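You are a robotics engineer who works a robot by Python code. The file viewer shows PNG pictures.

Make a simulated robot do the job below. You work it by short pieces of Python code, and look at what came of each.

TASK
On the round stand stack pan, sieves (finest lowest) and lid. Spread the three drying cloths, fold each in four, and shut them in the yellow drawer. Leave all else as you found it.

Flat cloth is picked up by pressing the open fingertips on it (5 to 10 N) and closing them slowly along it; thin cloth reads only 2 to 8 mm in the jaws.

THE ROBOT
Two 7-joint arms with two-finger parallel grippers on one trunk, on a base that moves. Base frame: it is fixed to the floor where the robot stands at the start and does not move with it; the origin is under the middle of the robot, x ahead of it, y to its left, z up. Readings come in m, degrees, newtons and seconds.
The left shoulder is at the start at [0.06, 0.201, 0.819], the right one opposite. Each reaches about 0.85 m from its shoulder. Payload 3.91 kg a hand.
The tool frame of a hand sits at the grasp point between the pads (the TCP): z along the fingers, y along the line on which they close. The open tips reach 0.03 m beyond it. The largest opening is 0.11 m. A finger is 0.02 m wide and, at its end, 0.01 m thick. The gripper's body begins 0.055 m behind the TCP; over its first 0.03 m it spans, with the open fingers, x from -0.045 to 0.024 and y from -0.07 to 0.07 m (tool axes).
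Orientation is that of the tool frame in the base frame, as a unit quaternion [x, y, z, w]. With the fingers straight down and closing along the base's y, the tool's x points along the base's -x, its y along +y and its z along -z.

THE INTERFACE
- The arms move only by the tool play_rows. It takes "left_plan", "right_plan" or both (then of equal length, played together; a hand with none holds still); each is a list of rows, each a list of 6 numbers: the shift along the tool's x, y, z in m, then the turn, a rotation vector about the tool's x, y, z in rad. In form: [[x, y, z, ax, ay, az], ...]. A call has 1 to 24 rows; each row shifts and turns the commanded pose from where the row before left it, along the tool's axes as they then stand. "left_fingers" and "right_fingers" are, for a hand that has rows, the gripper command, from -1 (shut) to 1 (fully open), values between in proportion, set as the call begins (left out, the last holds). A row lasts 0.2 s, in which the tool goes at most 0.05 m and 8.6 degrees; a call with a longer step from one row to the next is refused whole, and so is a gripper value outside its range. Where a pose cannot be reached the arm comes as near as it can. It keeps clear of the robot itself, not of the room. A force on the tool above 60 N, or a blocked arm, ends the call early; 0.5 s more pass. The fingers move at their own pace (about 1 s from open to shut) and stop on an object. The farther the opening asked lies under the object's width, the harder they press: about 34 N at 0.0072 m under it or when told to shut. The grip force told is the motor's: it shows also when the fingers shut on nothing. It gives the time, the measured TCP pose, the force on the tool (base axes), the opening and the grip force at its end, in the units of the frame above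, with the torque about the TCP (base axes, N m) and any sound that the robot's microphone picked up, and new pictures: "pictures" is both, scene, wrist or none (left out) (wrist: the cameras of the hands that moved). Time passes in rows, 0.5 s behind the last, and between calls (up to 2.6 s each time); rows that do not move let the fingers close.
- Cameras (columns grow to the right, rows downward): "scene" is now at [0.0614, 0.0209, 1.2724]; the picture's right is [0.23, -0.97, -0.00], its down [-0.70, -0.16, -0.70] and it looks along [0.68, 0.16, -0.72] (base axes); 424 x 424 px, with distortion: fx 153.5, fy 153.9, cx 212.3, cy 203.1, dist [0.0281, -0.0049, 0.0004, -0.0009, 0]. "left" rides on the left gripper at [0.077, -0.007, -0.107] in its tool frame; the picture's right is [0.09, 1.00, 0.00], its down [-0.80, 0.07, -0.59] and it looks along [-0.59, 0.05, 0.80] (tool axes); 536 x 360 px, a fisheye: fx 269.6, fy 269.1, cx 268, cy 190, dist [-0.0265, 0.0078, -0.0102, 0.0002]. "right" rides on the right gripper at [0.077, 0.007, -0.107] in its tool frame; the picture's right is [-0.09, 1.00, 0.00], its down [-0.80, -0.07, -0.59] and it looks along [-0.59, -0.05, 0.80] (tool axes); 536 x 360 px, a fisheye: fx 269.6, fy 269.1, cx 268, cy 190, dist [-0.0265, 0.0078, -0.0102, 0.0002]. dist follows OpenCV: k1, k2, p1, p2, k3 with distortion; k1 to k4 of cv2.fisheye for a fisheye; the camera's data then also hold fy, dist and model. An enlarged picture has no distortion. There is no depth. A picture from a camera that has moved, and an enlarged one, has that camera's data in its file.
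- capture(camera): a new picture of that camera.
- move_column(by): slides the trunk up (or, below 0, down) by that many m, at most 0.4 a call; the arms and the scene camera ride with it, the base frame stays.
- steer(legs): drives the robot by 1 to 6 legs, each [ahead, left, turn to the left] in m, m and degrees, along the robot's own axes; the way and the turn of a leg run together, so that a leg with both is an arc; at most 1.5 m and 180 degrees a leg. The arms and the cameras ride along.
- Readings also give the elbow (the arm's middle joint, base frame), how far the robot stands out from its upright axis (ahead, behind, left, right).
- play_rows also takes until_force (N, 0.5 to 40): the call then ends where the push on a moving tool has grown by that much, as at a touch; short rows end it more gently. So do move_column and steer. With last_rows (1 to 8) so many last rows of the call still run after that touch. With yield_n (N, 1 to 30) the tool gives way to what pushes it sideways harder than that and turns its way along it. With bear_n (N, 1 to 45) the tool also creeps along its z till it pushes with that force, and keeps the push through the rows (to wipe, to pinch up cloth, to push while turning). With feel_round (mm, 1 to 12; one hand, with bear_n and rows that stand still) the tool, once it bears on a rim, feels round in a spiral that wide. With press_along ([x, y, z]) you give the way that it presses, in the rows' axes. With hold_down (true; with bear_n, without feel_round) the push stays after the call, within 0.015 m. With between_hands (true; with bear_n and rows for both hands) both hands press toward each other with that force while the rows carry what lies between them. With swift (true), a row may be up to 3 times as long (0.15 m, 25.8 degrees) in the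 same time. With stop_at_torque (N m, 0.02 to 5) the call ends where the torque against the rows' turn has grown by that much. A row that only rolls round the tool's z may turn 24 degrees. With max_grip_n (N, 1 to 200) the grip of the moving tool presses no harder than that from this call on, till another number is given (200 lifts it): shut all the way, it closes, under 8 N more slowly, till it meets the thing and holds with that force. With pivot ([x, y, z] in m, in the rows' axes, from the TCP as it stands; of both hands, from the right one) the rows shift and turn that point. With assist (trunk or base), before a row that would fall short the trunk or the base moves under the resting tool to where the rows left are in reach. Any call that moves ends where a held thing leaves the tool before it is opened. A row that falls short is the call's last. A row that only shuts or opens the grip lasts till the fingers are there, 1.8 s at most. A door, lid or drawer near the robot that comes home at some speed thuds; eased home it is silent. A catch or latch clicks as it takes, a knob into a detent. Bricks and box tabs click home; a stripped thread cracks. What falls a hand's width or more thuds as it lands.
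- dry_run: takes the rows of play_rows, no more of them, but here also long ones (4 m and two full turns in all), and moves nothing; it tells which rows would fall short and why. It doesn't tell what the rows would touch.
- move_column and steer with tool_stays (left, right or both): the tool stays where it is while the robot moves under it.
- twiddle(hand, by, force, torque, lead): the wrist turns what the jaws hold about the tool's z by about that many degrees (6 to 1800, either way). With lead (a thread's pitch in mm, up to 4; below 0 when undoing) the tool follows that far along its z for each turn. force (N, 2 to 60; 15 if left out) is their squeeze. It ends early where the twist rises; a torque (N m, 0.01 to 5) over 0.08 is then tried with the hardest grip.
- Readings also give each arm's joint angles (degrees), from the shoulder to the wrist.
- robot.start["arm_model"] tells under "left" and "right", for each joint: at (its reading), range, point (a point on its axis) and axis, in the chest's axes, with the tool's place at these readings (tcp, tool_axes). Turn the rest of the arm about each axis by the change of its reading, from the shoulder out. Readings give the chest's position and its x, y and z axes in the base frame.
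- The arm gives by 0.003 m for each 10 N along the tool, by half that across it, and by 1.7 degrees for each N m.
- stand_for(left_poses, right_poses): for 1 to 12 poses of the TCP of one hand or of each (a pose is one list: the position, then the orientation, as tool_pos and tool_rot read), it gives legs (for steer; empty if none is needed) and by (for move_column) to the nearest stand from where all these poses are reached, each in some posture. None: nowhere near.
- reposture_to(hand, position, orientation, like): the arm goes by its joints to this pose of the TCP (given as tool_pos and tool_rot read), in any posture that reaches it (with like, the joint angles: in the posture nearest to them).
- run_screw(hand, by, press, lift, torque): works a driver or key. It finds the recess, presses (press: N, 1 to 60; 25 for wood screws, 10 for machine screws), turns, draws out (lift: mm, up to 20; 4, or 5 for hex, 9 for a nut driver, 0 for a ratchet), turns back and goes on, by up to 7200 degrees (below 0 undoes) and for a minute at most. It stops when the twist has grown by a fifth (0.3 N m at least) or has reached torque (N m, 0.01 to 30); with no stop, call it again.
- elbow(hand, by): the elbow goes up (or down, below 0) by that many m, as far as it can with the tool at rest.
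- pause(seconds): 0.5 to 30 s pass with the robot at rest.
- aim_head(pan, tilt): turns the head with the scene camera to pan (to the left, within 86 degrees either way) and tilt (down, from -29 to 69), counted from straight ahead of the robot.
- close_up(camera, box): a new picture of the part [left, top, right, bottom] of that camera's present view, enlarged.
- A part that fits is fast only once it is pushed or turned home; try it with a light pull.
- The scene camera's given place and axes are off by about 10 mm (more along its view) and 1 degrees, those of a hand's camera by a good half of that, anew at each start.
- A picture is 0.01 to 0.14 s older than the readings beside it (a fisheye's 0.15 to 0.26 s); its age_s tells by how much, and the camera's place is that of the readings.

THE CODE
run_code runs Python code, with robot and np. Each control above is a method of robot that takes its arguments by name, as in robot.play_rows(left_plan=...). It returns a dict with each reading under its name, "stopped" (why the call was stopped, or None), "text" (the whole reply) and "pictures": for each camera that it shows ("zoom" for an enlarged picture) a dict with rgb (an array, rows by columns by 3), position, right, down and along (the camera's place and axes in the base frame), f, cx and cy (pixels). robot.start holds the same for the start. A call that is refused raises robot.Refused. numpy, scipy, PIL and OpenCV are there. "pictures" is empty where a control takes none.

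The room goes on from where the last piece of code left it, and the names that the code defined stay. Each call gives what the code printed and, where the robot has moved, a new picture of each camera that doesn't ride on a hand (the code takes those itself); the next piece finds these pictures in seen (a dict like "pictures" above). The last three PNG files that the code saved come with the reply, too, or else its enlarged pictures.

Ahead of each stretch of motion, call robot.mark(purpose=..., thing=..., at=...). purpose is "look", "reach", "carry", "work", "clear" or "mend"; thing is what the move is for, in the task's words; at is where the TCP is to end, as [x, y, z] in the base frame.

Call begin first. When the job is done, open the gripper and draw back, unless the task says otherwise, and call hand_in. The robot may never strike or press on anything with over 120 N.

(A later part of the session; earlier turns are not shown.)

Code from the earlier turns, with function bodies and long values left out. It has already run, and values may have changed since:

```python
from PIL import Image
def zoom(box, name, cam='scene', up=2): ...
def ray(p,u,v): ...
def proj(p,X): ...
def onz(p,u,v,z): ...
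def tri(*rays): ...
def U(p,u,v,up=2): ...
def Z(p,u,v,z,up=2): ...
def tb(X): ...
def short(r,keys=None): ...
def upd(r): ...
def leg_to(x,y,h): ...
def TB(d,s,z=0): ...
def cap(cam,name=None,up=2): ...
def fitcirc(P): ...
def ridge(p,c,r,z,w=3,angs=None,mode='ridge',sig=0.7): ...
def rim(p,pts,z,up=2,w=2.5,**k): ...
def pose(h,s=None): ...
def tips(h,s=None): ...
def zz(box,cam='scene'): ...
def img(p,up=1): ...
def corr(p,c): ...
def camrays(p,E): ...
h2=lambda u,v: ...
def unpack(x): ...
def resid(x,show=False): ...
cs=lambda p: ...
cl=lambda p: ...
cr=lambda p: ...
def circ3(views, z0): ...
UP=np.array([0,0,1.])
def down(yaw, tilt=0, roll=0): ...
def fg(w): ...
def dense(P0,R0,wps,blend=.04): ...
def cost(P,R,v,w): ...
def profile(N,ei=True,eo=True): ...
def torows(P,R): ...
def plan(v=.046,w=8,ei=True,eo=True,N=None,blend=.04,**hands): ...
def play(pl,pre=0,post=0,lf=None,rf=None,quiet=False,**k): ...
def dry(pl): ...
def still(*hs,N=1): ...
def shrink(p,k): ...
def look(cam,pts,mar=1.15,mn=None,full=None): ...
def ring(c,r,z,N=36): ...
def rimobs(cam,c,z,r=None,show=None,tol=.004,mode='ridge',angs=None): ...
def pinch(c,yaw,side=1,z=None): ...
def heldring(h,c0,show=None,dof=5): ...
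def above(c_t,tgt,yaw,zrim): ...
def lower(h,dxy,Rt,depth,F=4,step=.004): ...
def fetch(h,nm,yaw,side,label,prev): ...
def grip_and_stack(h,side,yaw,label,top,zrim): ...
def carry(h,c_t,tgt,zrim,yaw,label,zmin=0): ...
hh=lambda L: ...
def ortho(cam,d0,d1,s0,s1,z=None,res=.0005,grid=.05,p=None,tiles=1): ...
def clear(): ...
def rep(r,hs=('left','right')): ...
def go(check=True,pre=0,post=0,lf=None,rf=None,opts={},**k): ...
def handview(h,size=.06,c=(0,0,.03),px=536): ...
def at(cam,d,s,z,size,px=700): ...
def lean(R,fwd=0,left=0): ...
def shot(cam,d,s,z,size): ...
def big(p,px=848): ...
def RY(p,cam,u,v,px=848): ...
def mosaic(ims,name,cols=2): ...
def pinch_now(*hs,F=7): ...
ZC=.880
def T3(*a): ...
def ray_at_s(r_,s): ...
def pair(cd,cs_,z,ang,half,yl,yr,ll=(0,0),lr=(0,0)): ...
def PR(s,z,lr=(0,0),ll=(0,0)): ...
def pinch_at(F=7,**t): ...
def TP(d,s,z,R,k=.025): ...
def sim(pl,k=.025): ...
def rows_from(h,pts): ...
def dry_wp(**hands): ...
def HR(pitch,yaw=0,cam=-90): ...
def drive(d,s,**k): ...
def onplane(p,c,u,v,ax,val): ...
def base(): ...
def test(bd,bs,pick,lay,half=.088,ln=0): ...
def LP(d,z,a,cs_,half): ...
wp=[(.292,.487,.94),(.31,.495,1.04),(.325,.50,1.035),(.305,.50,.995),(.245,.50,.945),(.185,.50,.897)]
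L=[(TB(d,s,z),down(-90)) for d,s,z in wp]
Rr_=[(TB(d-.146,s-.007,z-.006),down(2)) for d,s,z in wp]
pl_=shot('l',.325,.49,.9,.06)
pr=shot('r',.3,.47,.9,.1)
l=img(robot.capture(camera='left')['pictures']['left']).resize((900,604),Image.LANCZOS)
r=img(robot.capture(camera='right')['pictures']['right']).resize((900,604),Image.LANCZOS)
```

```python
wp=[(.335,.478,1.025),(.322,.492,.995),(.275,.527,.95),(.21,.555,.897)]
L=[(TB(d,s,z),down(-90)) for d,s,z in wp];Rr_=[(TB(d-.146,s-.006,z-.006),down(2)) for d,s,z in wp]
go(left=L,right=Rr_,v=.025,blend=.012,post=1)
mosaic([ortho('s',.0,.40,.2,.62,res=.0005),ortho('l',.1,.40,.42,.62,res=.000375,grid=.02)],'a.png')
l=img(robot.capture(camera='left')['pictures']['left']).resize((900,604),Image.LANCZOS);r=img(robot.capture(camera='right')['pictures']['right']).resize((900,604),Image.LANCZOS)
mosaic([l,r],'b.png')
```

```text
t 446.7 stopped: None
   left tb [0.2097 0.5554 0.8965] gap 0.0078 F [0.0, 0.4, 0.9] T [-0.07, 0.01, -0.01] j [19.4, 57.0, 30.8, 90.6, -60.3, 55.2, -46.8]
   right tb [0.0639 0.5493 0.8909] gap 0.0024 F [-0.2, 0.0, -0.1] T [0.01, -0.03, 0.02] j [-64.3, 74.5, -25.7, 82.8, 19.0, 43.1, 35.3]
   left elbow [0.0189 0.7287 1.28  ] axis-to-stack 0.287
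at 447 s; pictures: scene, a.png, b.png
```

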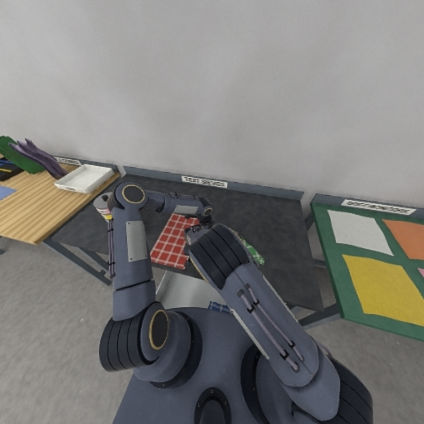

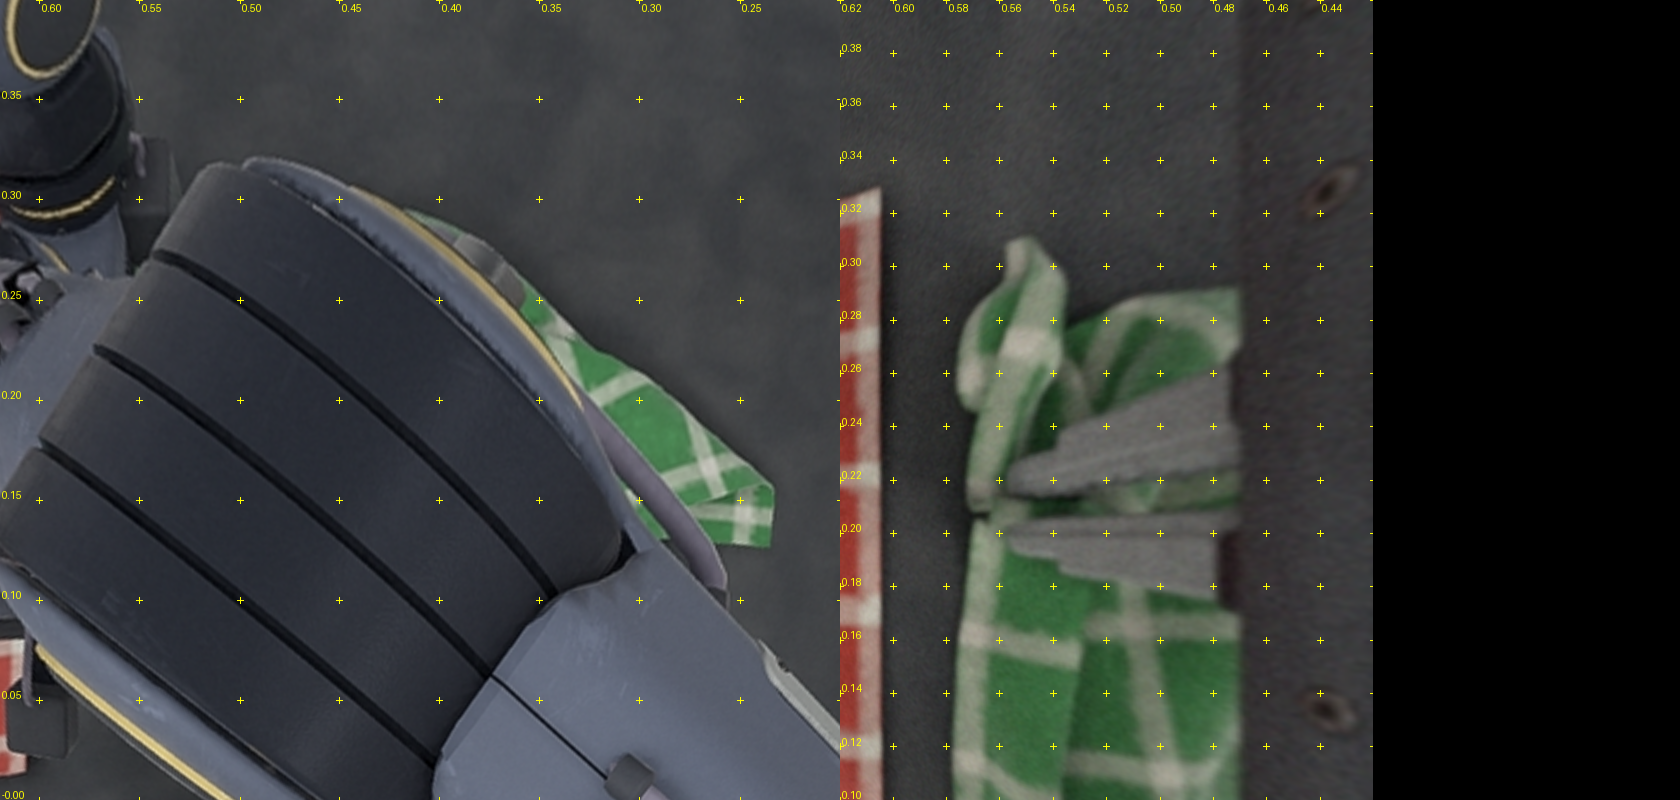

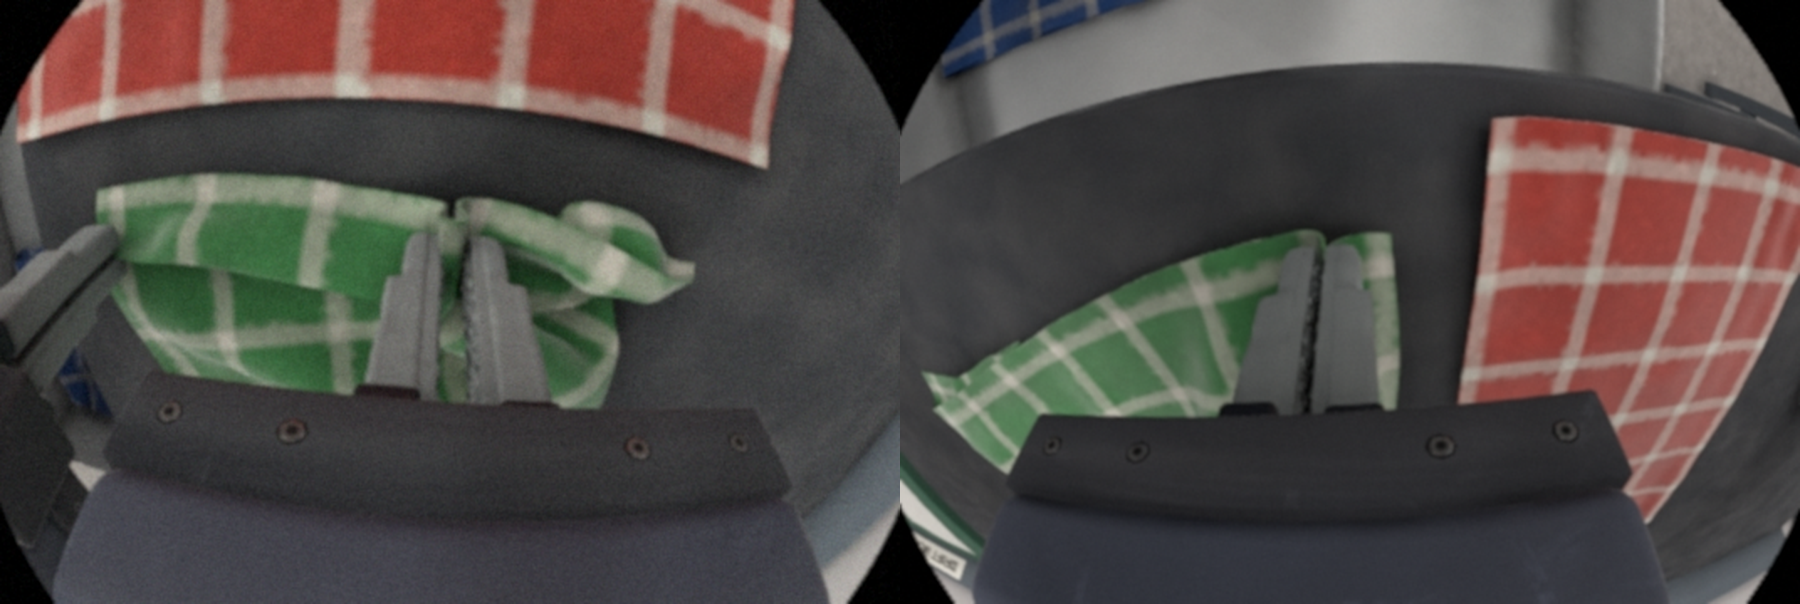

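```python
pl_=shot('l',.275,.55,.86,.05);ps=shot('s',.28,.55,.86,.06)
mosaic([big(pl_,800),big(ps,800)],'a.png')
```

```text
at 447 s; pictures: a.png
```

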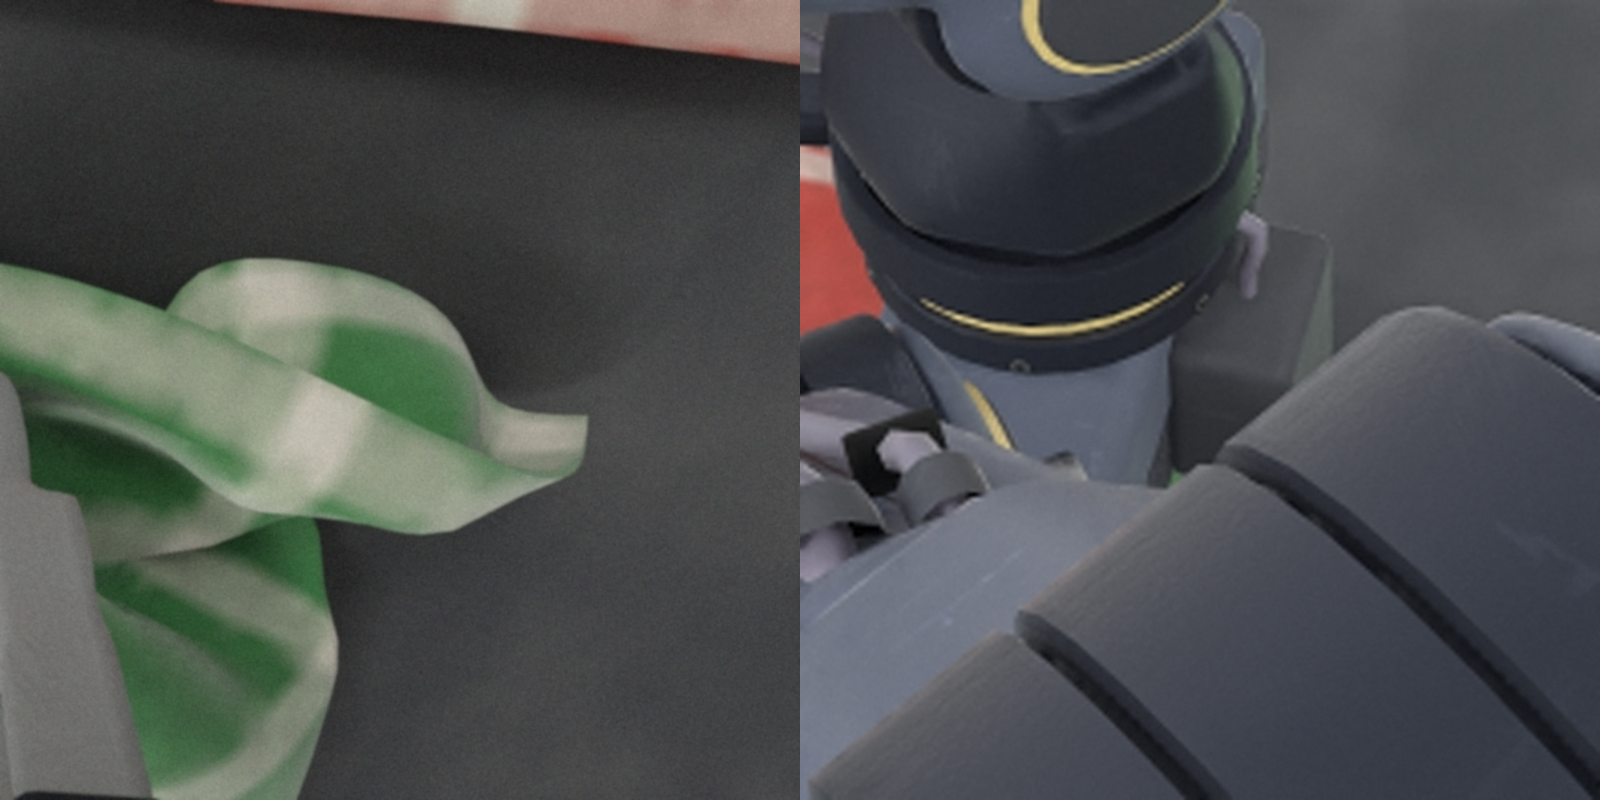

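```python
robot.mark(purpose='mend',thing='green drying cloth',at=list(map(float,TB(.298,.552,ZC))))
Pl,Rl=pose('left')
go(left=[(Pl+UP*.04,Rl),(TB(.275,.553,.945),down(-45)),(TB(.305,.552,.925),down(0))],pre=1,lf=.04,blend=.02,post=1)
pl_=shot('l',.29,.55,.86,.05)
mosaic([big(pl_,800),ortho('l',.2,.36,.47,.63,res=.0002,grid=.02)],'a.png')
```

```text
t 450.8 stopped: None
   left tb [0.3053 0.5513 0.9247] gap 0.0397 F [-0.4, 0.6, 0.9] T [-0.09, -0.03, -0.01] j [7.0, 62.9, 19.0, 63.3, -42.3, 63.6, 24.5]
   left elbow [0.0498 0.6652 1.272 ] axis-to-stack 0.326
at 451 s; pictures: scene, a.png
```

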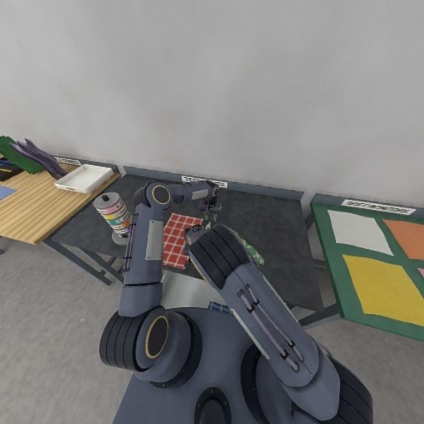

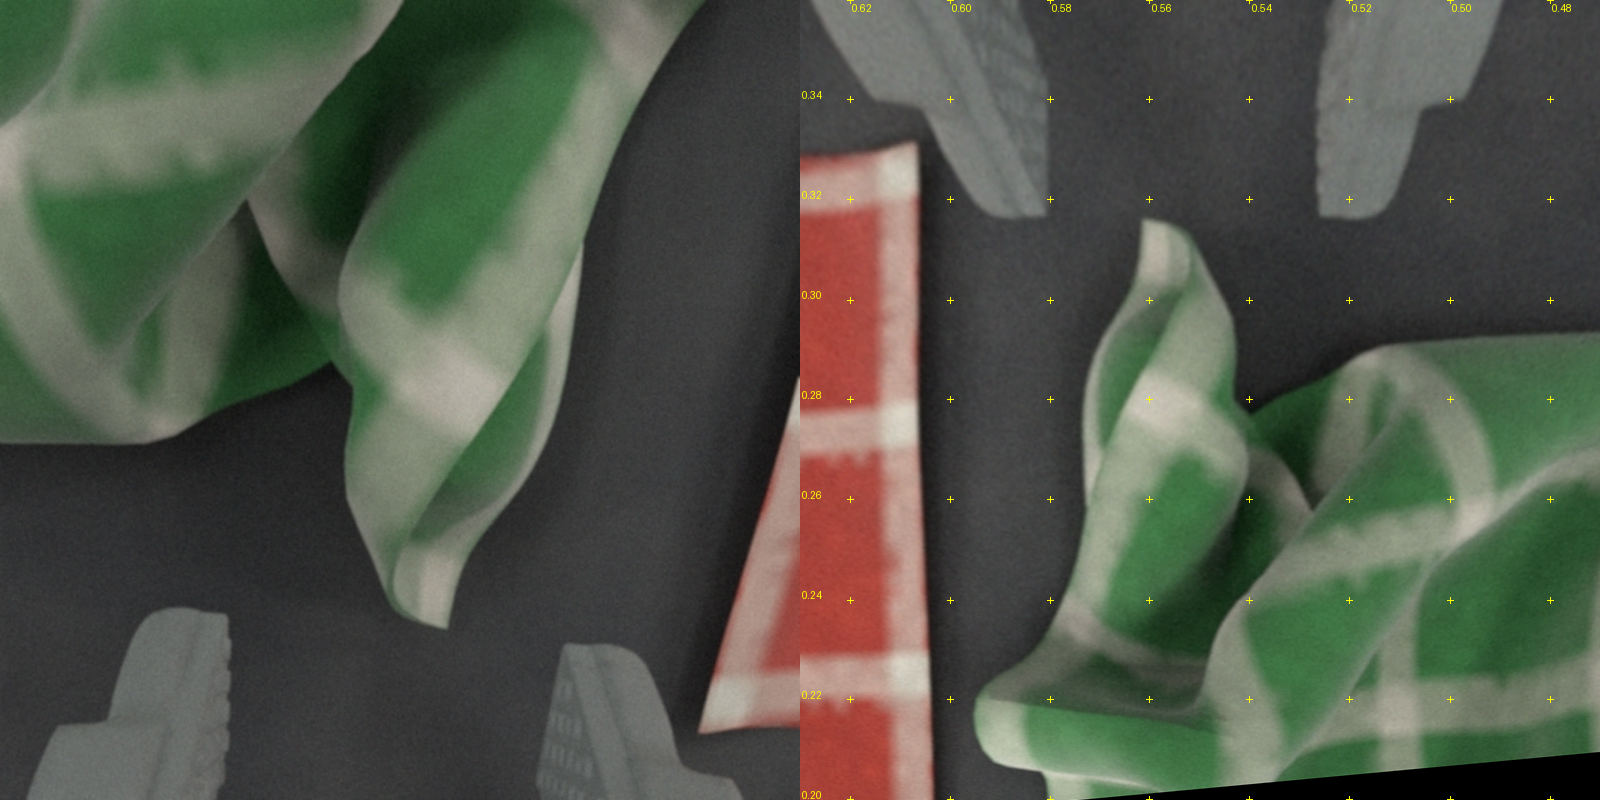

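```python
go(left=[(TB(.3015,.557,ZC+.006),down(0))],v=.03)
pinch_at(F=4,left=(.3015,.557))
mosaic([handview('left',.045,px=700),big(shot('l',.25,.54,.86,.08),700)],'a.png')
```

```text
t 451.5 stopped: None
   left tb [0.3015 0.557  0.8859] gap 0.0397 F [0.1, 0.6, 0.8] T [-0.08, 0.02, -0.01] j [8.3, 65.8, 17.2, 64.5, -43.5, 58.7, 25.0]
   left elbow [0.0566 0.6668 1.255 ] axis-to-stack 0.316
touch z [0.8823] [[0.2, 0.6, 0.8]] None
touch z [0.88] [[-0.1, 0.8, 0.8]] None
touch z [0.8791] [[-0.8, 1.3, 3.4]] None
t 455.3 stopped: None
   left tb [0.3023 0.5574 0.8791] gap 0.0019 F [0.7, 1.0, 3.5] T [-0.09, 0.06, 0.0] j [8.4, 66.6, 17.0, 64.0, -43.5, 58.2, 24.7]
   left elbow [0.0586 0.6663 1.25  ] axis-to-stack 0.314
at 455 s; pictures: scene, a.png
```

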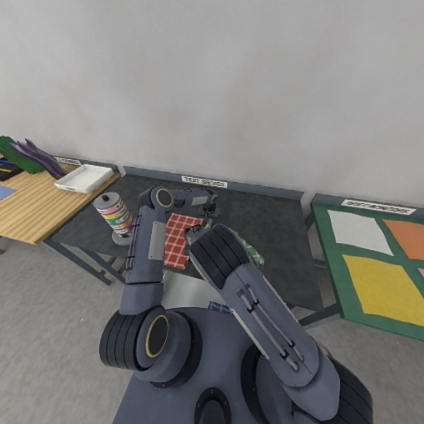

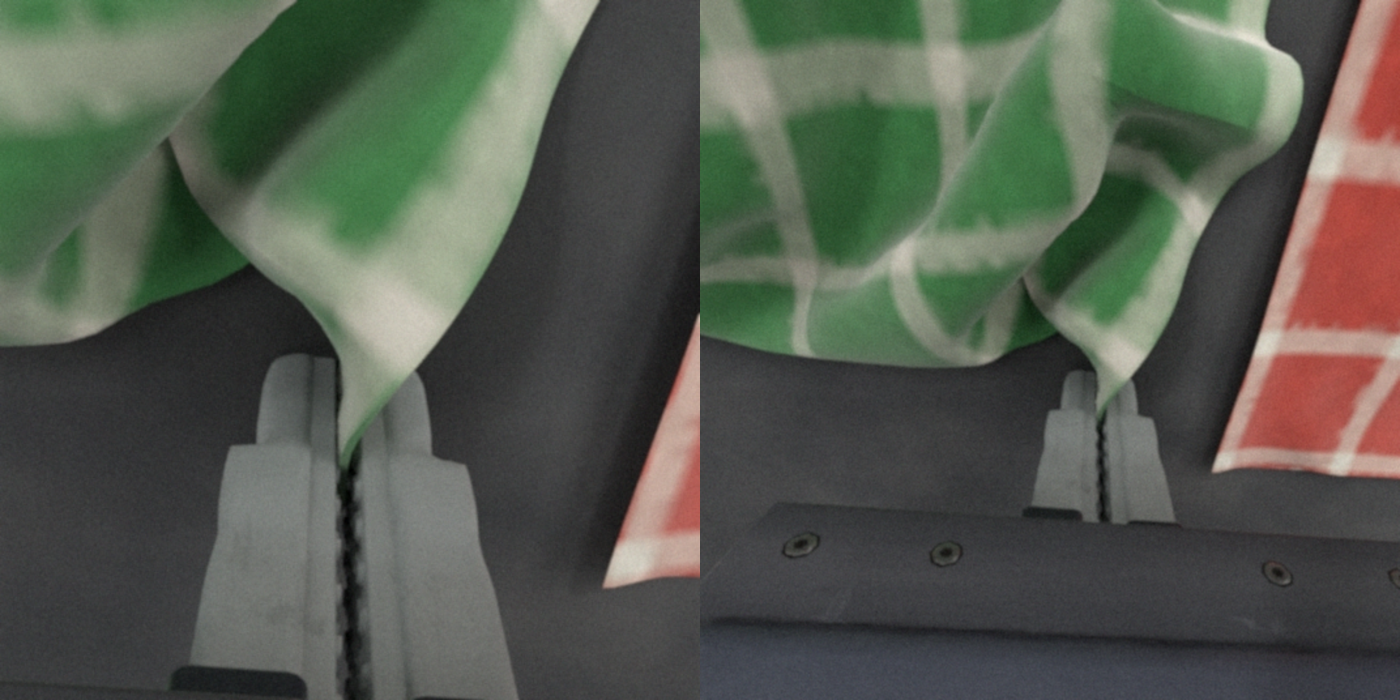

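```python
def HP(s,z,rl=0,lf_=0,ll=0,dn=.027,df=.308,dz=0,ds=0):
    return (TP(df,s+ds,z+dz,lean(down(0),lf_,ll)),TP(dn,s,z,lean(down(0),0,rl)))
W=[HP(.548,.92,0,0,0,.058,.305),HP(.5,1.1,15,10,0,.035,.308),HP(.485,1.285,35,28,0)]
W2=[HP(.47,1.23,30,24),HP(.44,1.19,25,20),HP(.28,1.05,5,8),HP(.38,.95,5,0),HP(.455,.865,0,0)]
dry_wp(left=[w[0] for w in W+W2],right=[w[1] for w in W+W2])
pl=plan(left=[w[0] for w in W],right=[w[1] for w in W],v=.036);dry(pl);o=sim(pl);print(np.linalg.norm(o['left']-o['right'],axis=1).round(3))
```

```text
every row is in reach
dry 14 every row is in reach
[0.241 0.246 0.251 0.256 0.261 0.265 0.27  0.273 0.275 0.277 0.278 0.28  0.281 0.281]
at 455 s; pictures: scene
```

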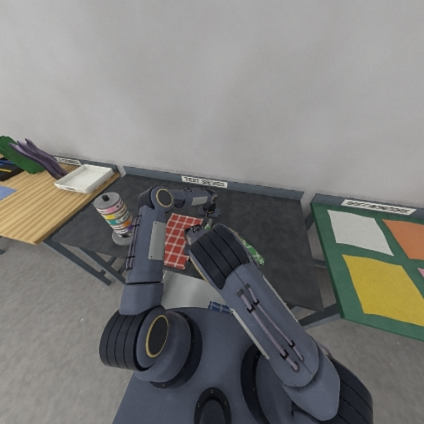

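```python
robot.mark(purpose='work',thing='spread the green drying cloth',at=list(map(float,W[-1][0][0])))
play(pl,post=3)
mosaic([big(shot('s',.17,.48,1.07,.26),848),big(robot.capture(camera='scene')['pictures']['scene'],848)],'a.png')
l=img(robot.capture(camera='left')['pictures']['left']).resize((900,604),Image.LANCZOS);r=img(robot.capture(camera='right')['pictures']['right']).resize((900,604),Image.LANCZOS)
mosaic([l,r],'b.png')
```

```text
t 459.2 stopped: None
   left tb [0.2953 0.4838 1.3059] gap 0.0019 F [-0.3, 0.7, 0.6] T [-0.07, 0.04, -0.03] j [-12.5, 33.7, 24.2, 56.0, -44.3, 78.8, 29.9]
   right tb [0.0266 0.4697 1.3057] gap 0.0024 F [0.5, 0.6, 0.0] T [-0.1, 0.06, 0.02] j [-68.8, 16.9, -29.4, 88.2, 21.0, 68.1, 34.4]
   left elbow [-0.0657  0.6361  1.418 ] axis-to-stack 0.458
at 461 s; pictures: scene, a.png, b.png
```

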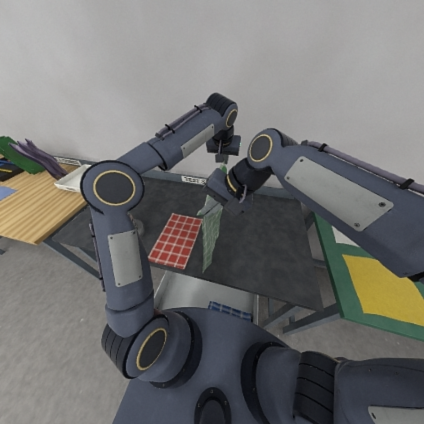

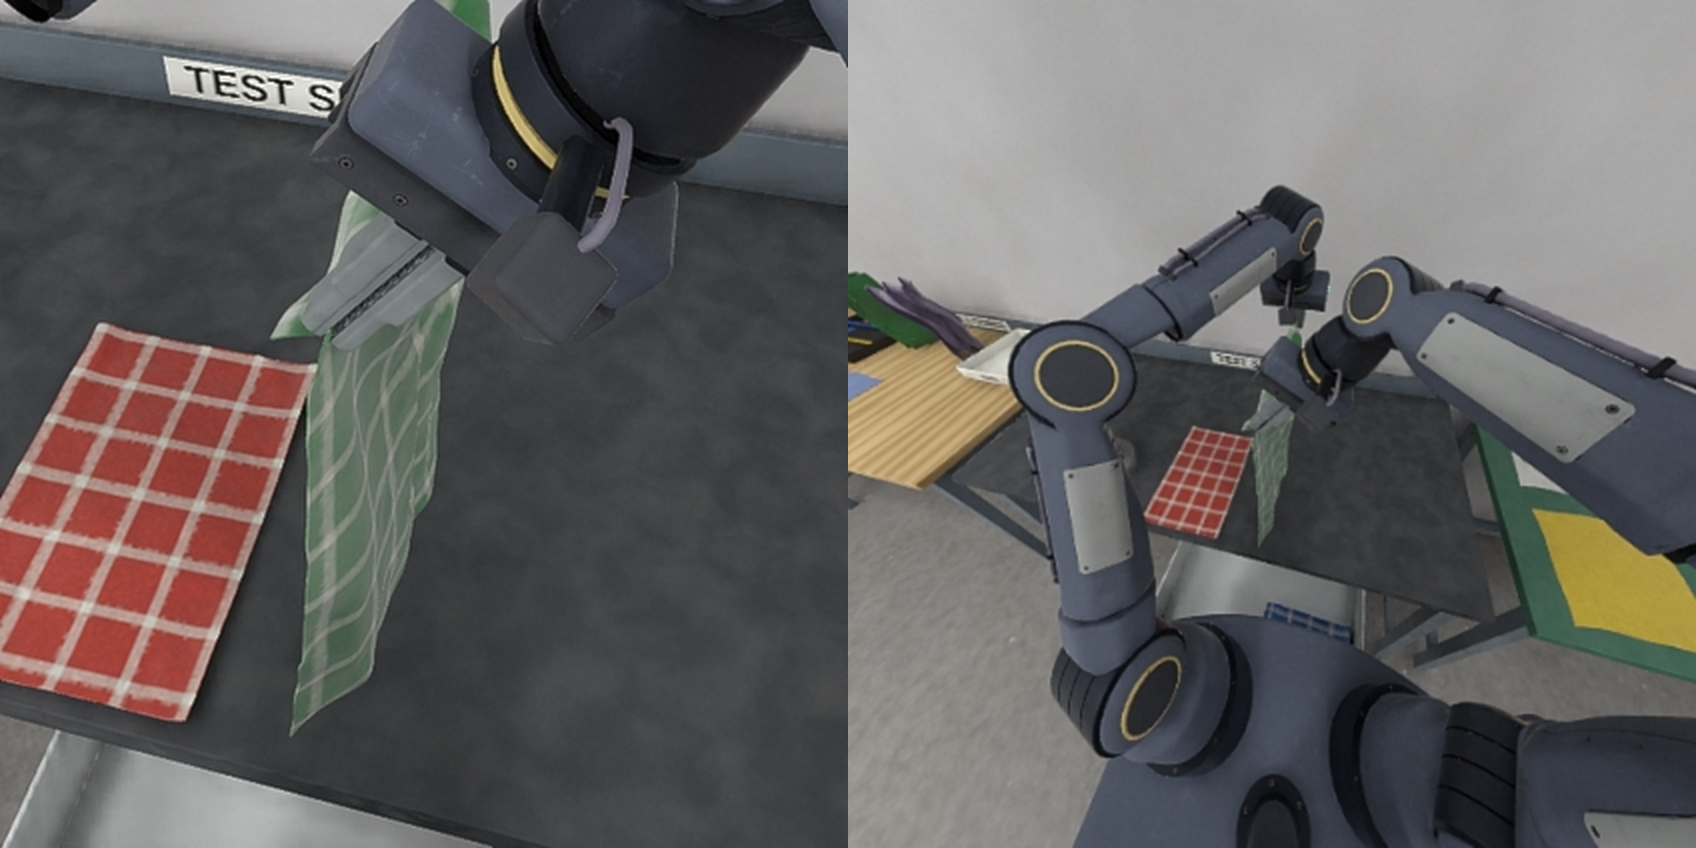

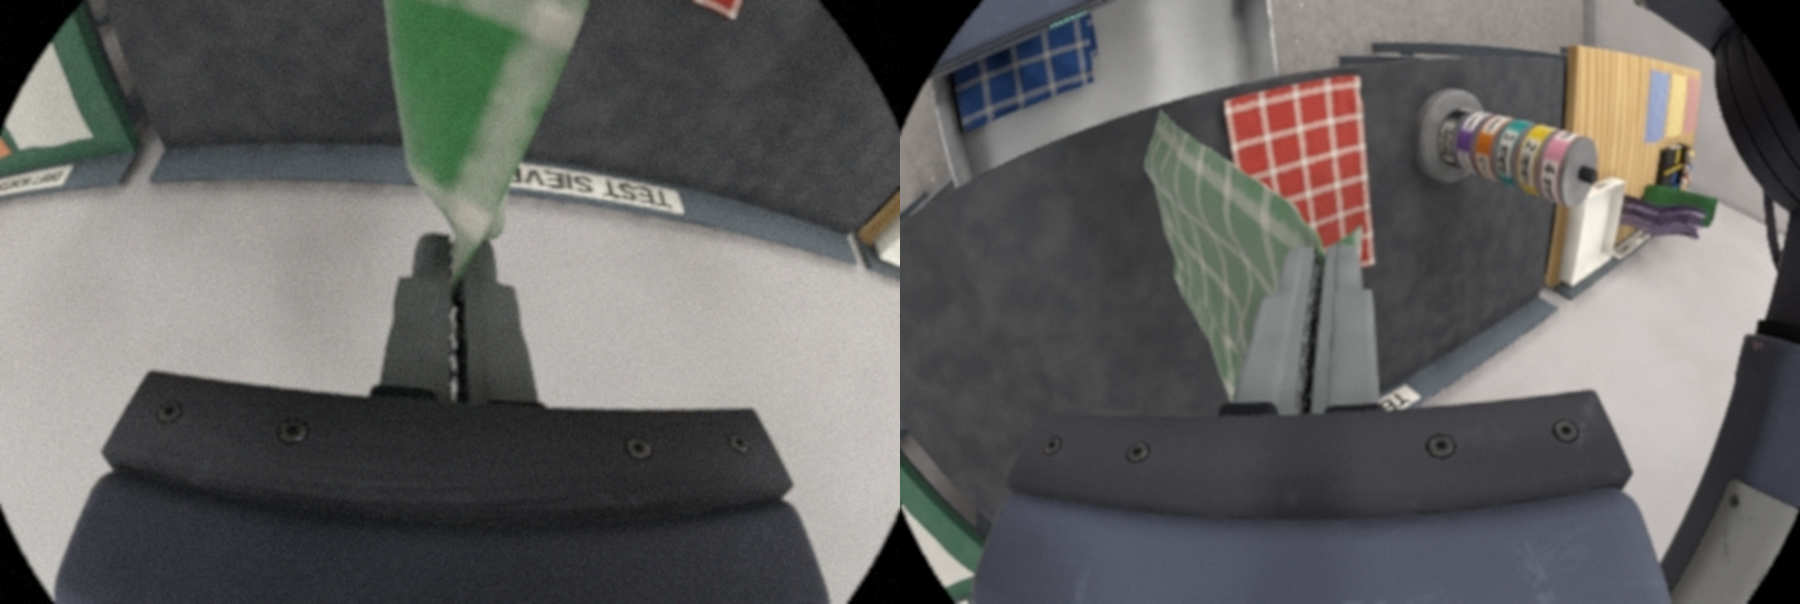

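```python
ps=shot('s',.17,.48,.92,.17);pr=shot('r',.17,.48,.92,.17)
mosaic([big(ps,800),big(pr,800)],'a.png')
mosaic([big(shot('s',.27,.48,1.26,.07),700),big(shot('l',.28,.485,1.27,.05),700)],'b.png')
```

```text
at 462 s; pictures: a.png, b.png
```

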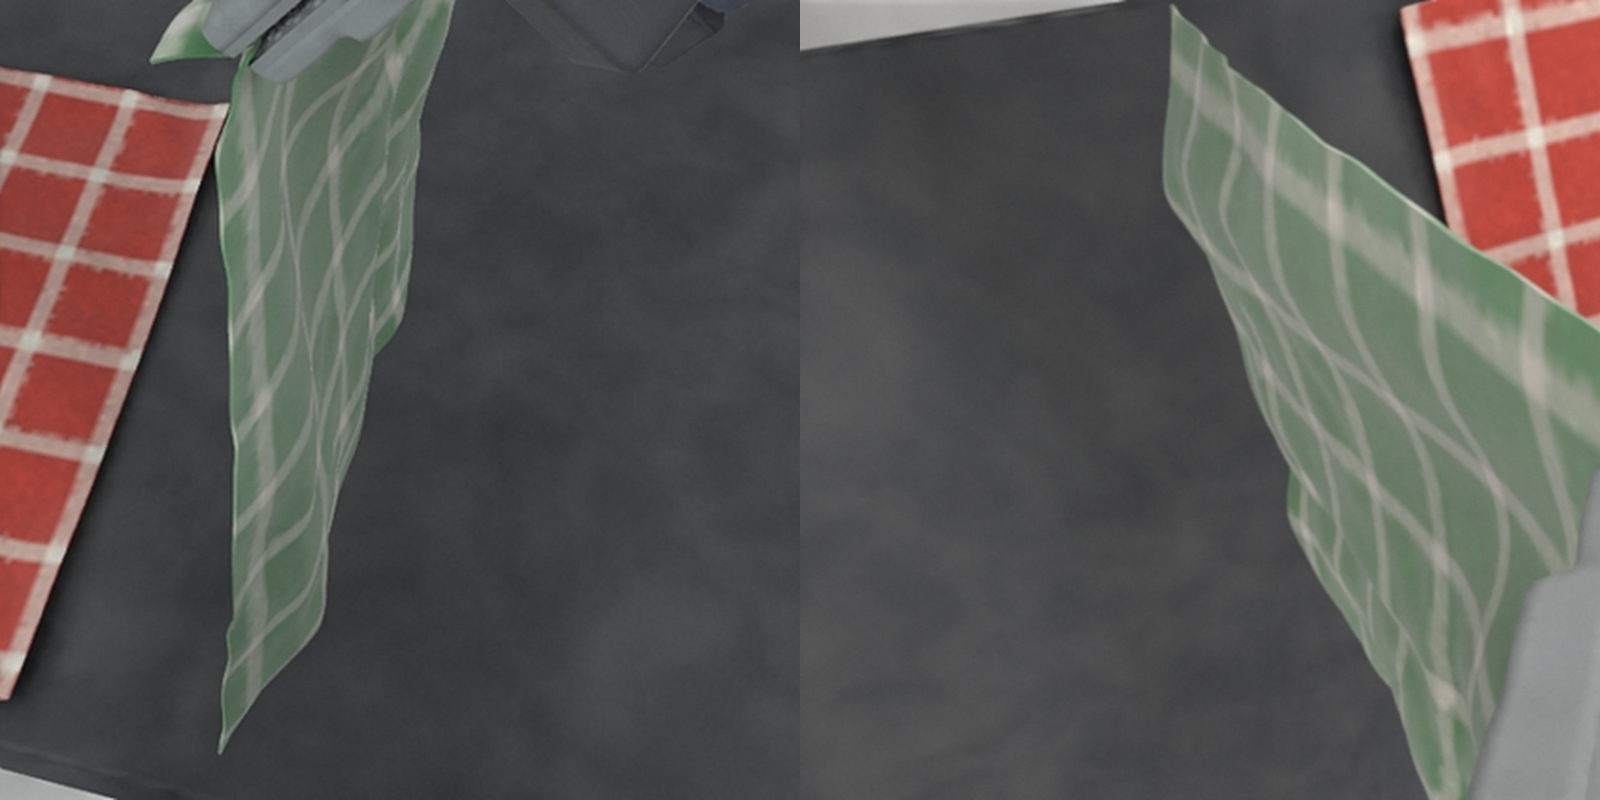

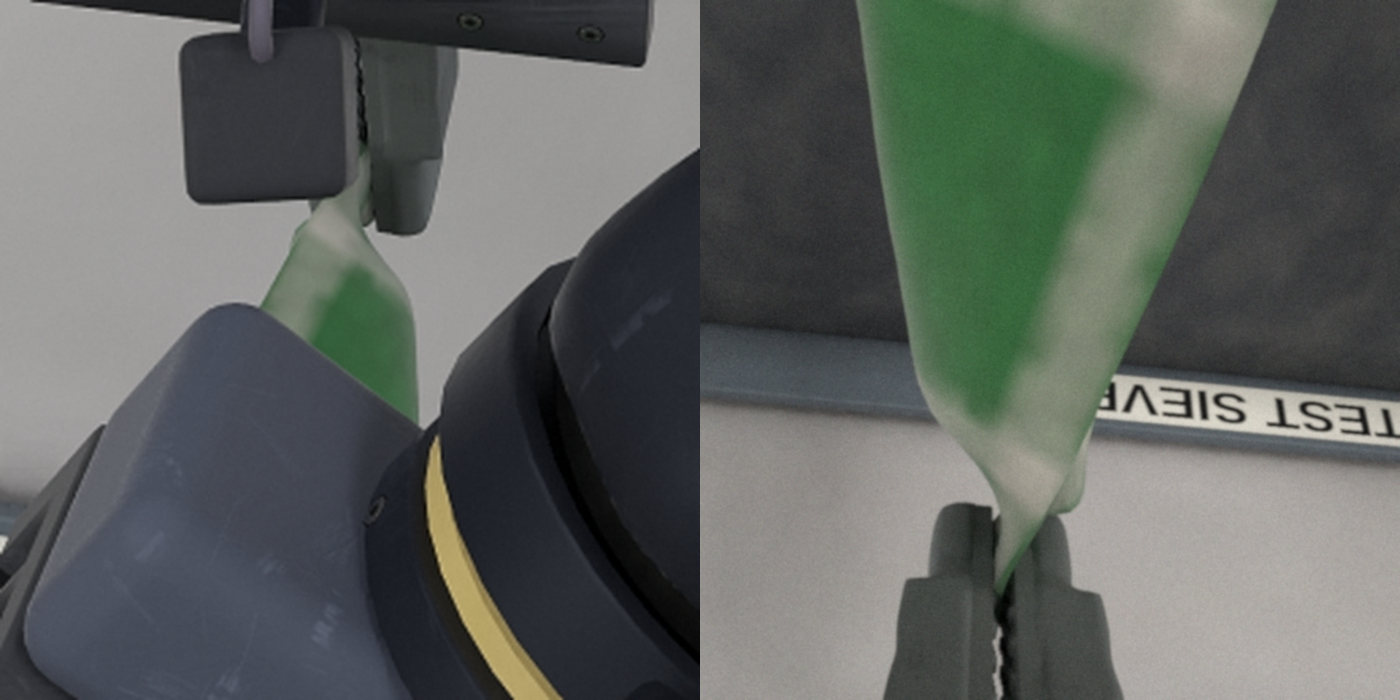

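```python
T3((ps,'s',220,753),(pr,'r',372,6));T3((ps,'s',322,622),(pr,'r',367,195));T3((ps,'s',400,322),(pr,'r',490,515));T3((ps,'s',376,355),(pr,'r',492,468));T3((ps,'s',394,65),(pr,'r',645,692))
mosaic([big(shot('s',.28,.47,.93,.07),800),big(shot('r',.28,.47,.93,.07),800)],'a.png')
```

```text
[-0.0053  0.5086  0.9074] [0.0007, 0.0007]
[0.0559 0.4859 0.8968] [0.0009, 0.0009]
[0.2002 0.4869 0.8904] [0.0011, 0.0011]
[0.1705 0.4917 0.9085] [0.0017, 0.0017]
[0.1574 0.4816 1.1193] [0.0006, 0.0006]
at 462 s; pictures: a.png
```

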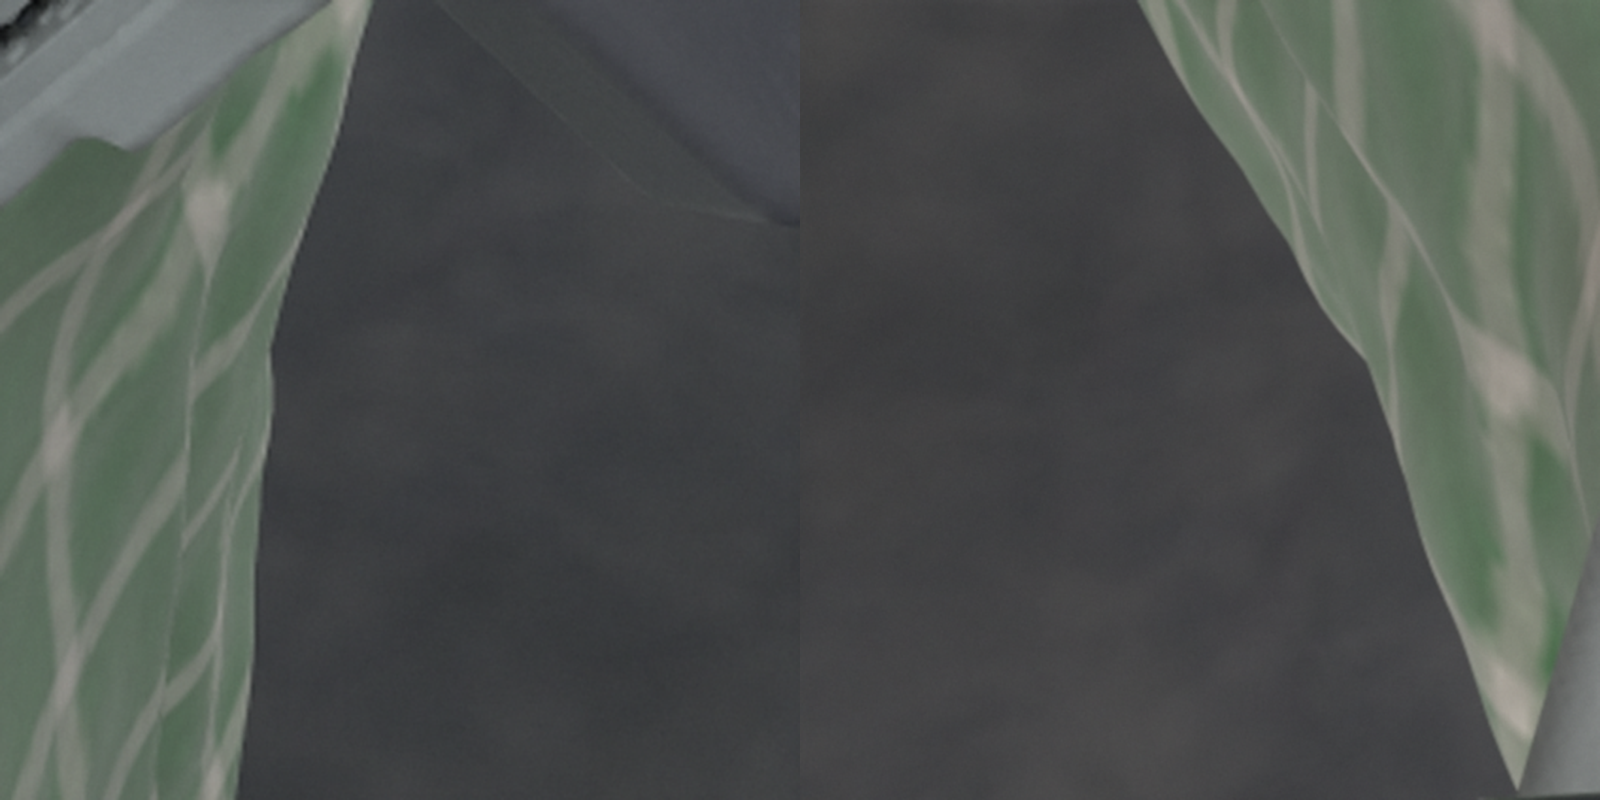

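```python
robot.mark(purpose='work',thing='fold the green drying cloth',at=list(map(float,TB(.32,.27,1.08))))
k=dict(dn=.036,df=.322,dz=.02)
W=[HP(.485,1.255,32,26,**k),HP(.462,1.222,28,24,**k),HP(.41,1.178,20,20,**k),HP(.275,1.04,5,10,**k)]
go(left=[w[0] for w in W],right=[w[1] for w in W],v=.03,blend=.02,post=1)
mosaic([ortho('s',-.03,.38,.2,.62,res=.0005),big(robot.capture(camera='scene')['pictures']['scene'],820)],'a.png')
l=img(robot.capture(camera='left')['pictures']['left']).resize((900,604),Image.LANCZOS);r=img(robot.capture(camera='right')['pictures']['right']).resize((900,604),Image.LANCZOS)
mosaic([l,r],'b.png')
```

```text
t 466.2 stopped: None
   left tb [0.3181 0.2756 1.0842] gap 0.0019 F [-0.3, 0.9, 0.8] T [-0.09, 0.01, -0.01] j [-27.1, 72.3, 19.8, 31.9, -41.7, 82.0, 39.8]
   right tb [0.0349 0.2737 1.0645] gap 0.0024 F [0.2, 0.3, -0.3] T [0.0, -0.01, 0.01] j [-59.6, 21.1, -42.7, 121.1, -0.3, 47.6, 18.8]
   left elbow [0.0382 0.4751 1.287 ] axis-to-stack 0.485
at 466 s; pictures: scene, a.png, b.png
```

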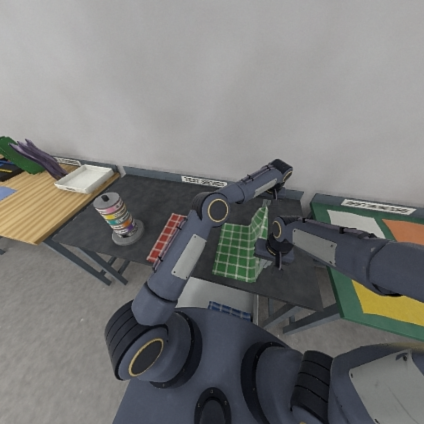

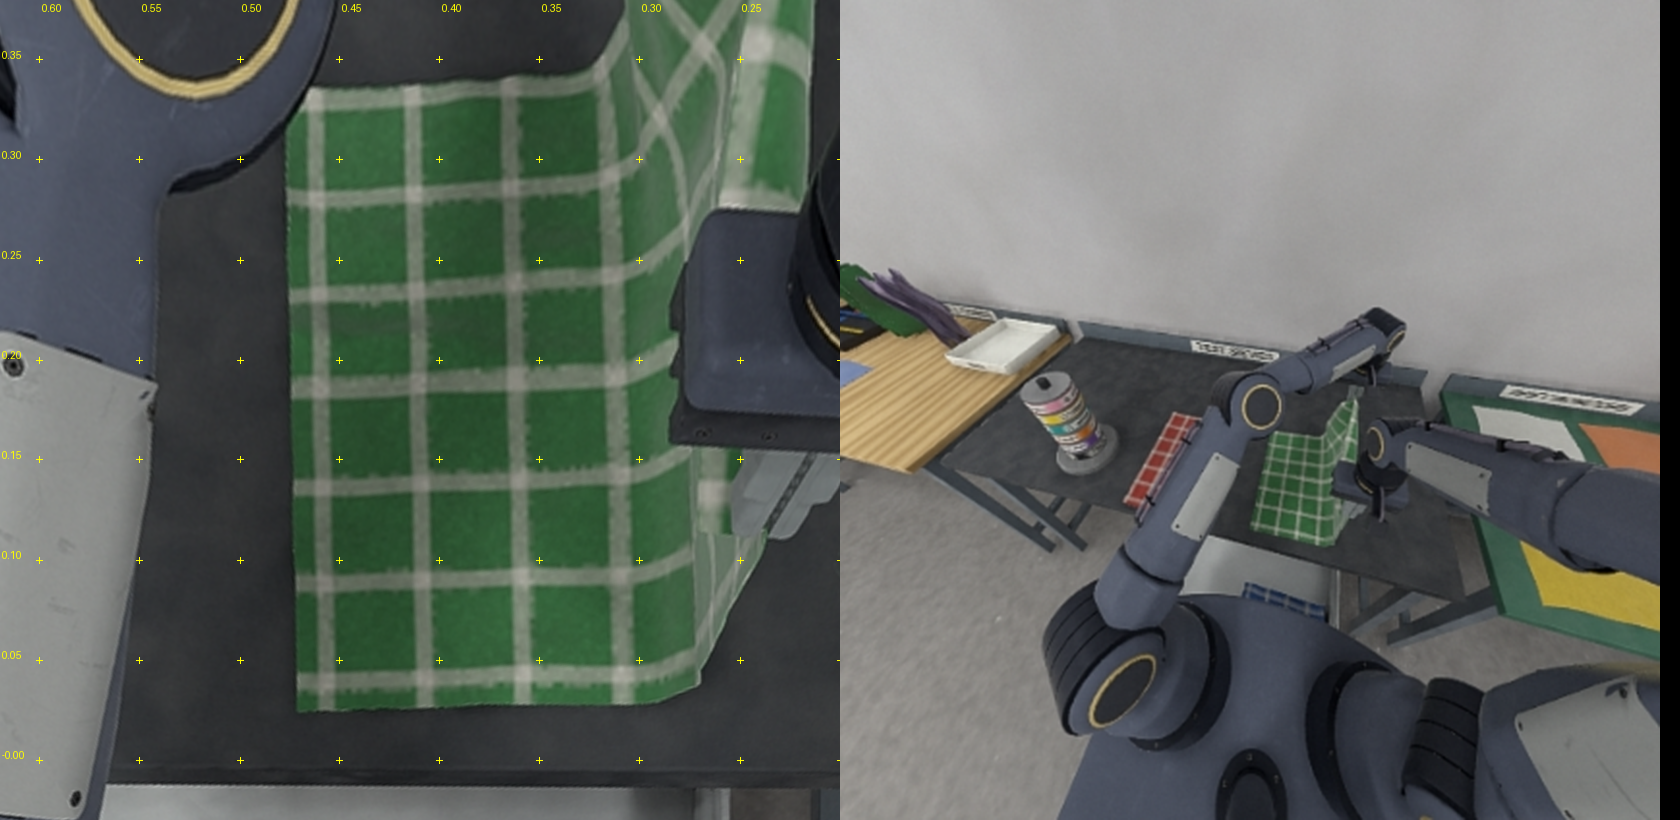

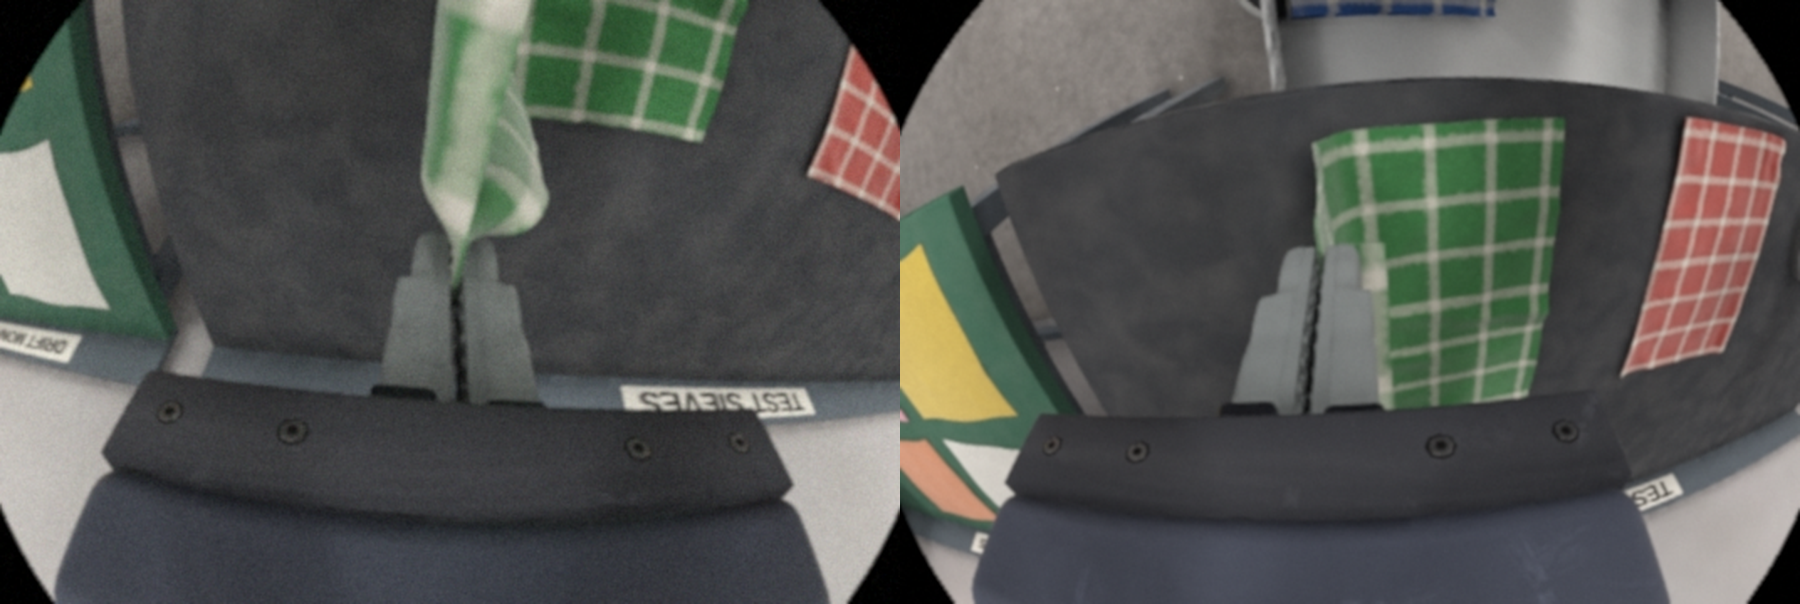

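```python
robot.mark(purpose='work',thing='fold the green drying cloth',at=list(map(float,TB(.324,.462,.893))))
k=dict(dn=.035,df=.324)
W=[HP(.292,1.005,3,8,dz=.02,ds=.006,**k),HP(.355,.94,0,4,dz=.014,ds=.022,**k),HP(.424,.868,0,0,dz=0,ds=.038,**k)]
go(left=[w[0] for w in W],right=[w[1] for w in W],v=.026,blend=.02,post=1)
mosaic([ortho('s',-.03,.38,.2,.55,res=.0005),ortho('l',.2,.38,.36,.54,res=.00035,grid=.02),ortho('r',-.01,.17,.34,.52,res=.00035,grid=.02)],'a.png',3)
l=img(robot.capture(camera='left')['pictures']['left']).resize((900,604),Image.LANCZOS);r=img(robot.capture(camera='right')['pictures']['right']).resize((900,604),Image.LANCZOS)
mosaic([l,r],'b.png')
```

```text
t 470.0 stopped: None
   left tb [0.3234 0.4627 0.8937] gap 0.0019 F [-1.8, 0.8, 0.3] T [-0.08, -0.06, 0.01] j [-1.5, 73.5, 18.6, 52.8, -42.6, 64.8, 30.2]
   right tb [0.0343 0.4241 0.8929] gap 0.0024 F [1.1, 0.5, -0.1] T [-0.05, -0.06, 0.01] j [-57.5, 61.3, -24.0, 109.2, 14.9, 26.6, 28.4]
   left elbow [0.0753 0.6024 1.233 ] axis-to-stack 0.364
at 470 s; pictures: scene, a.png, b.png
```

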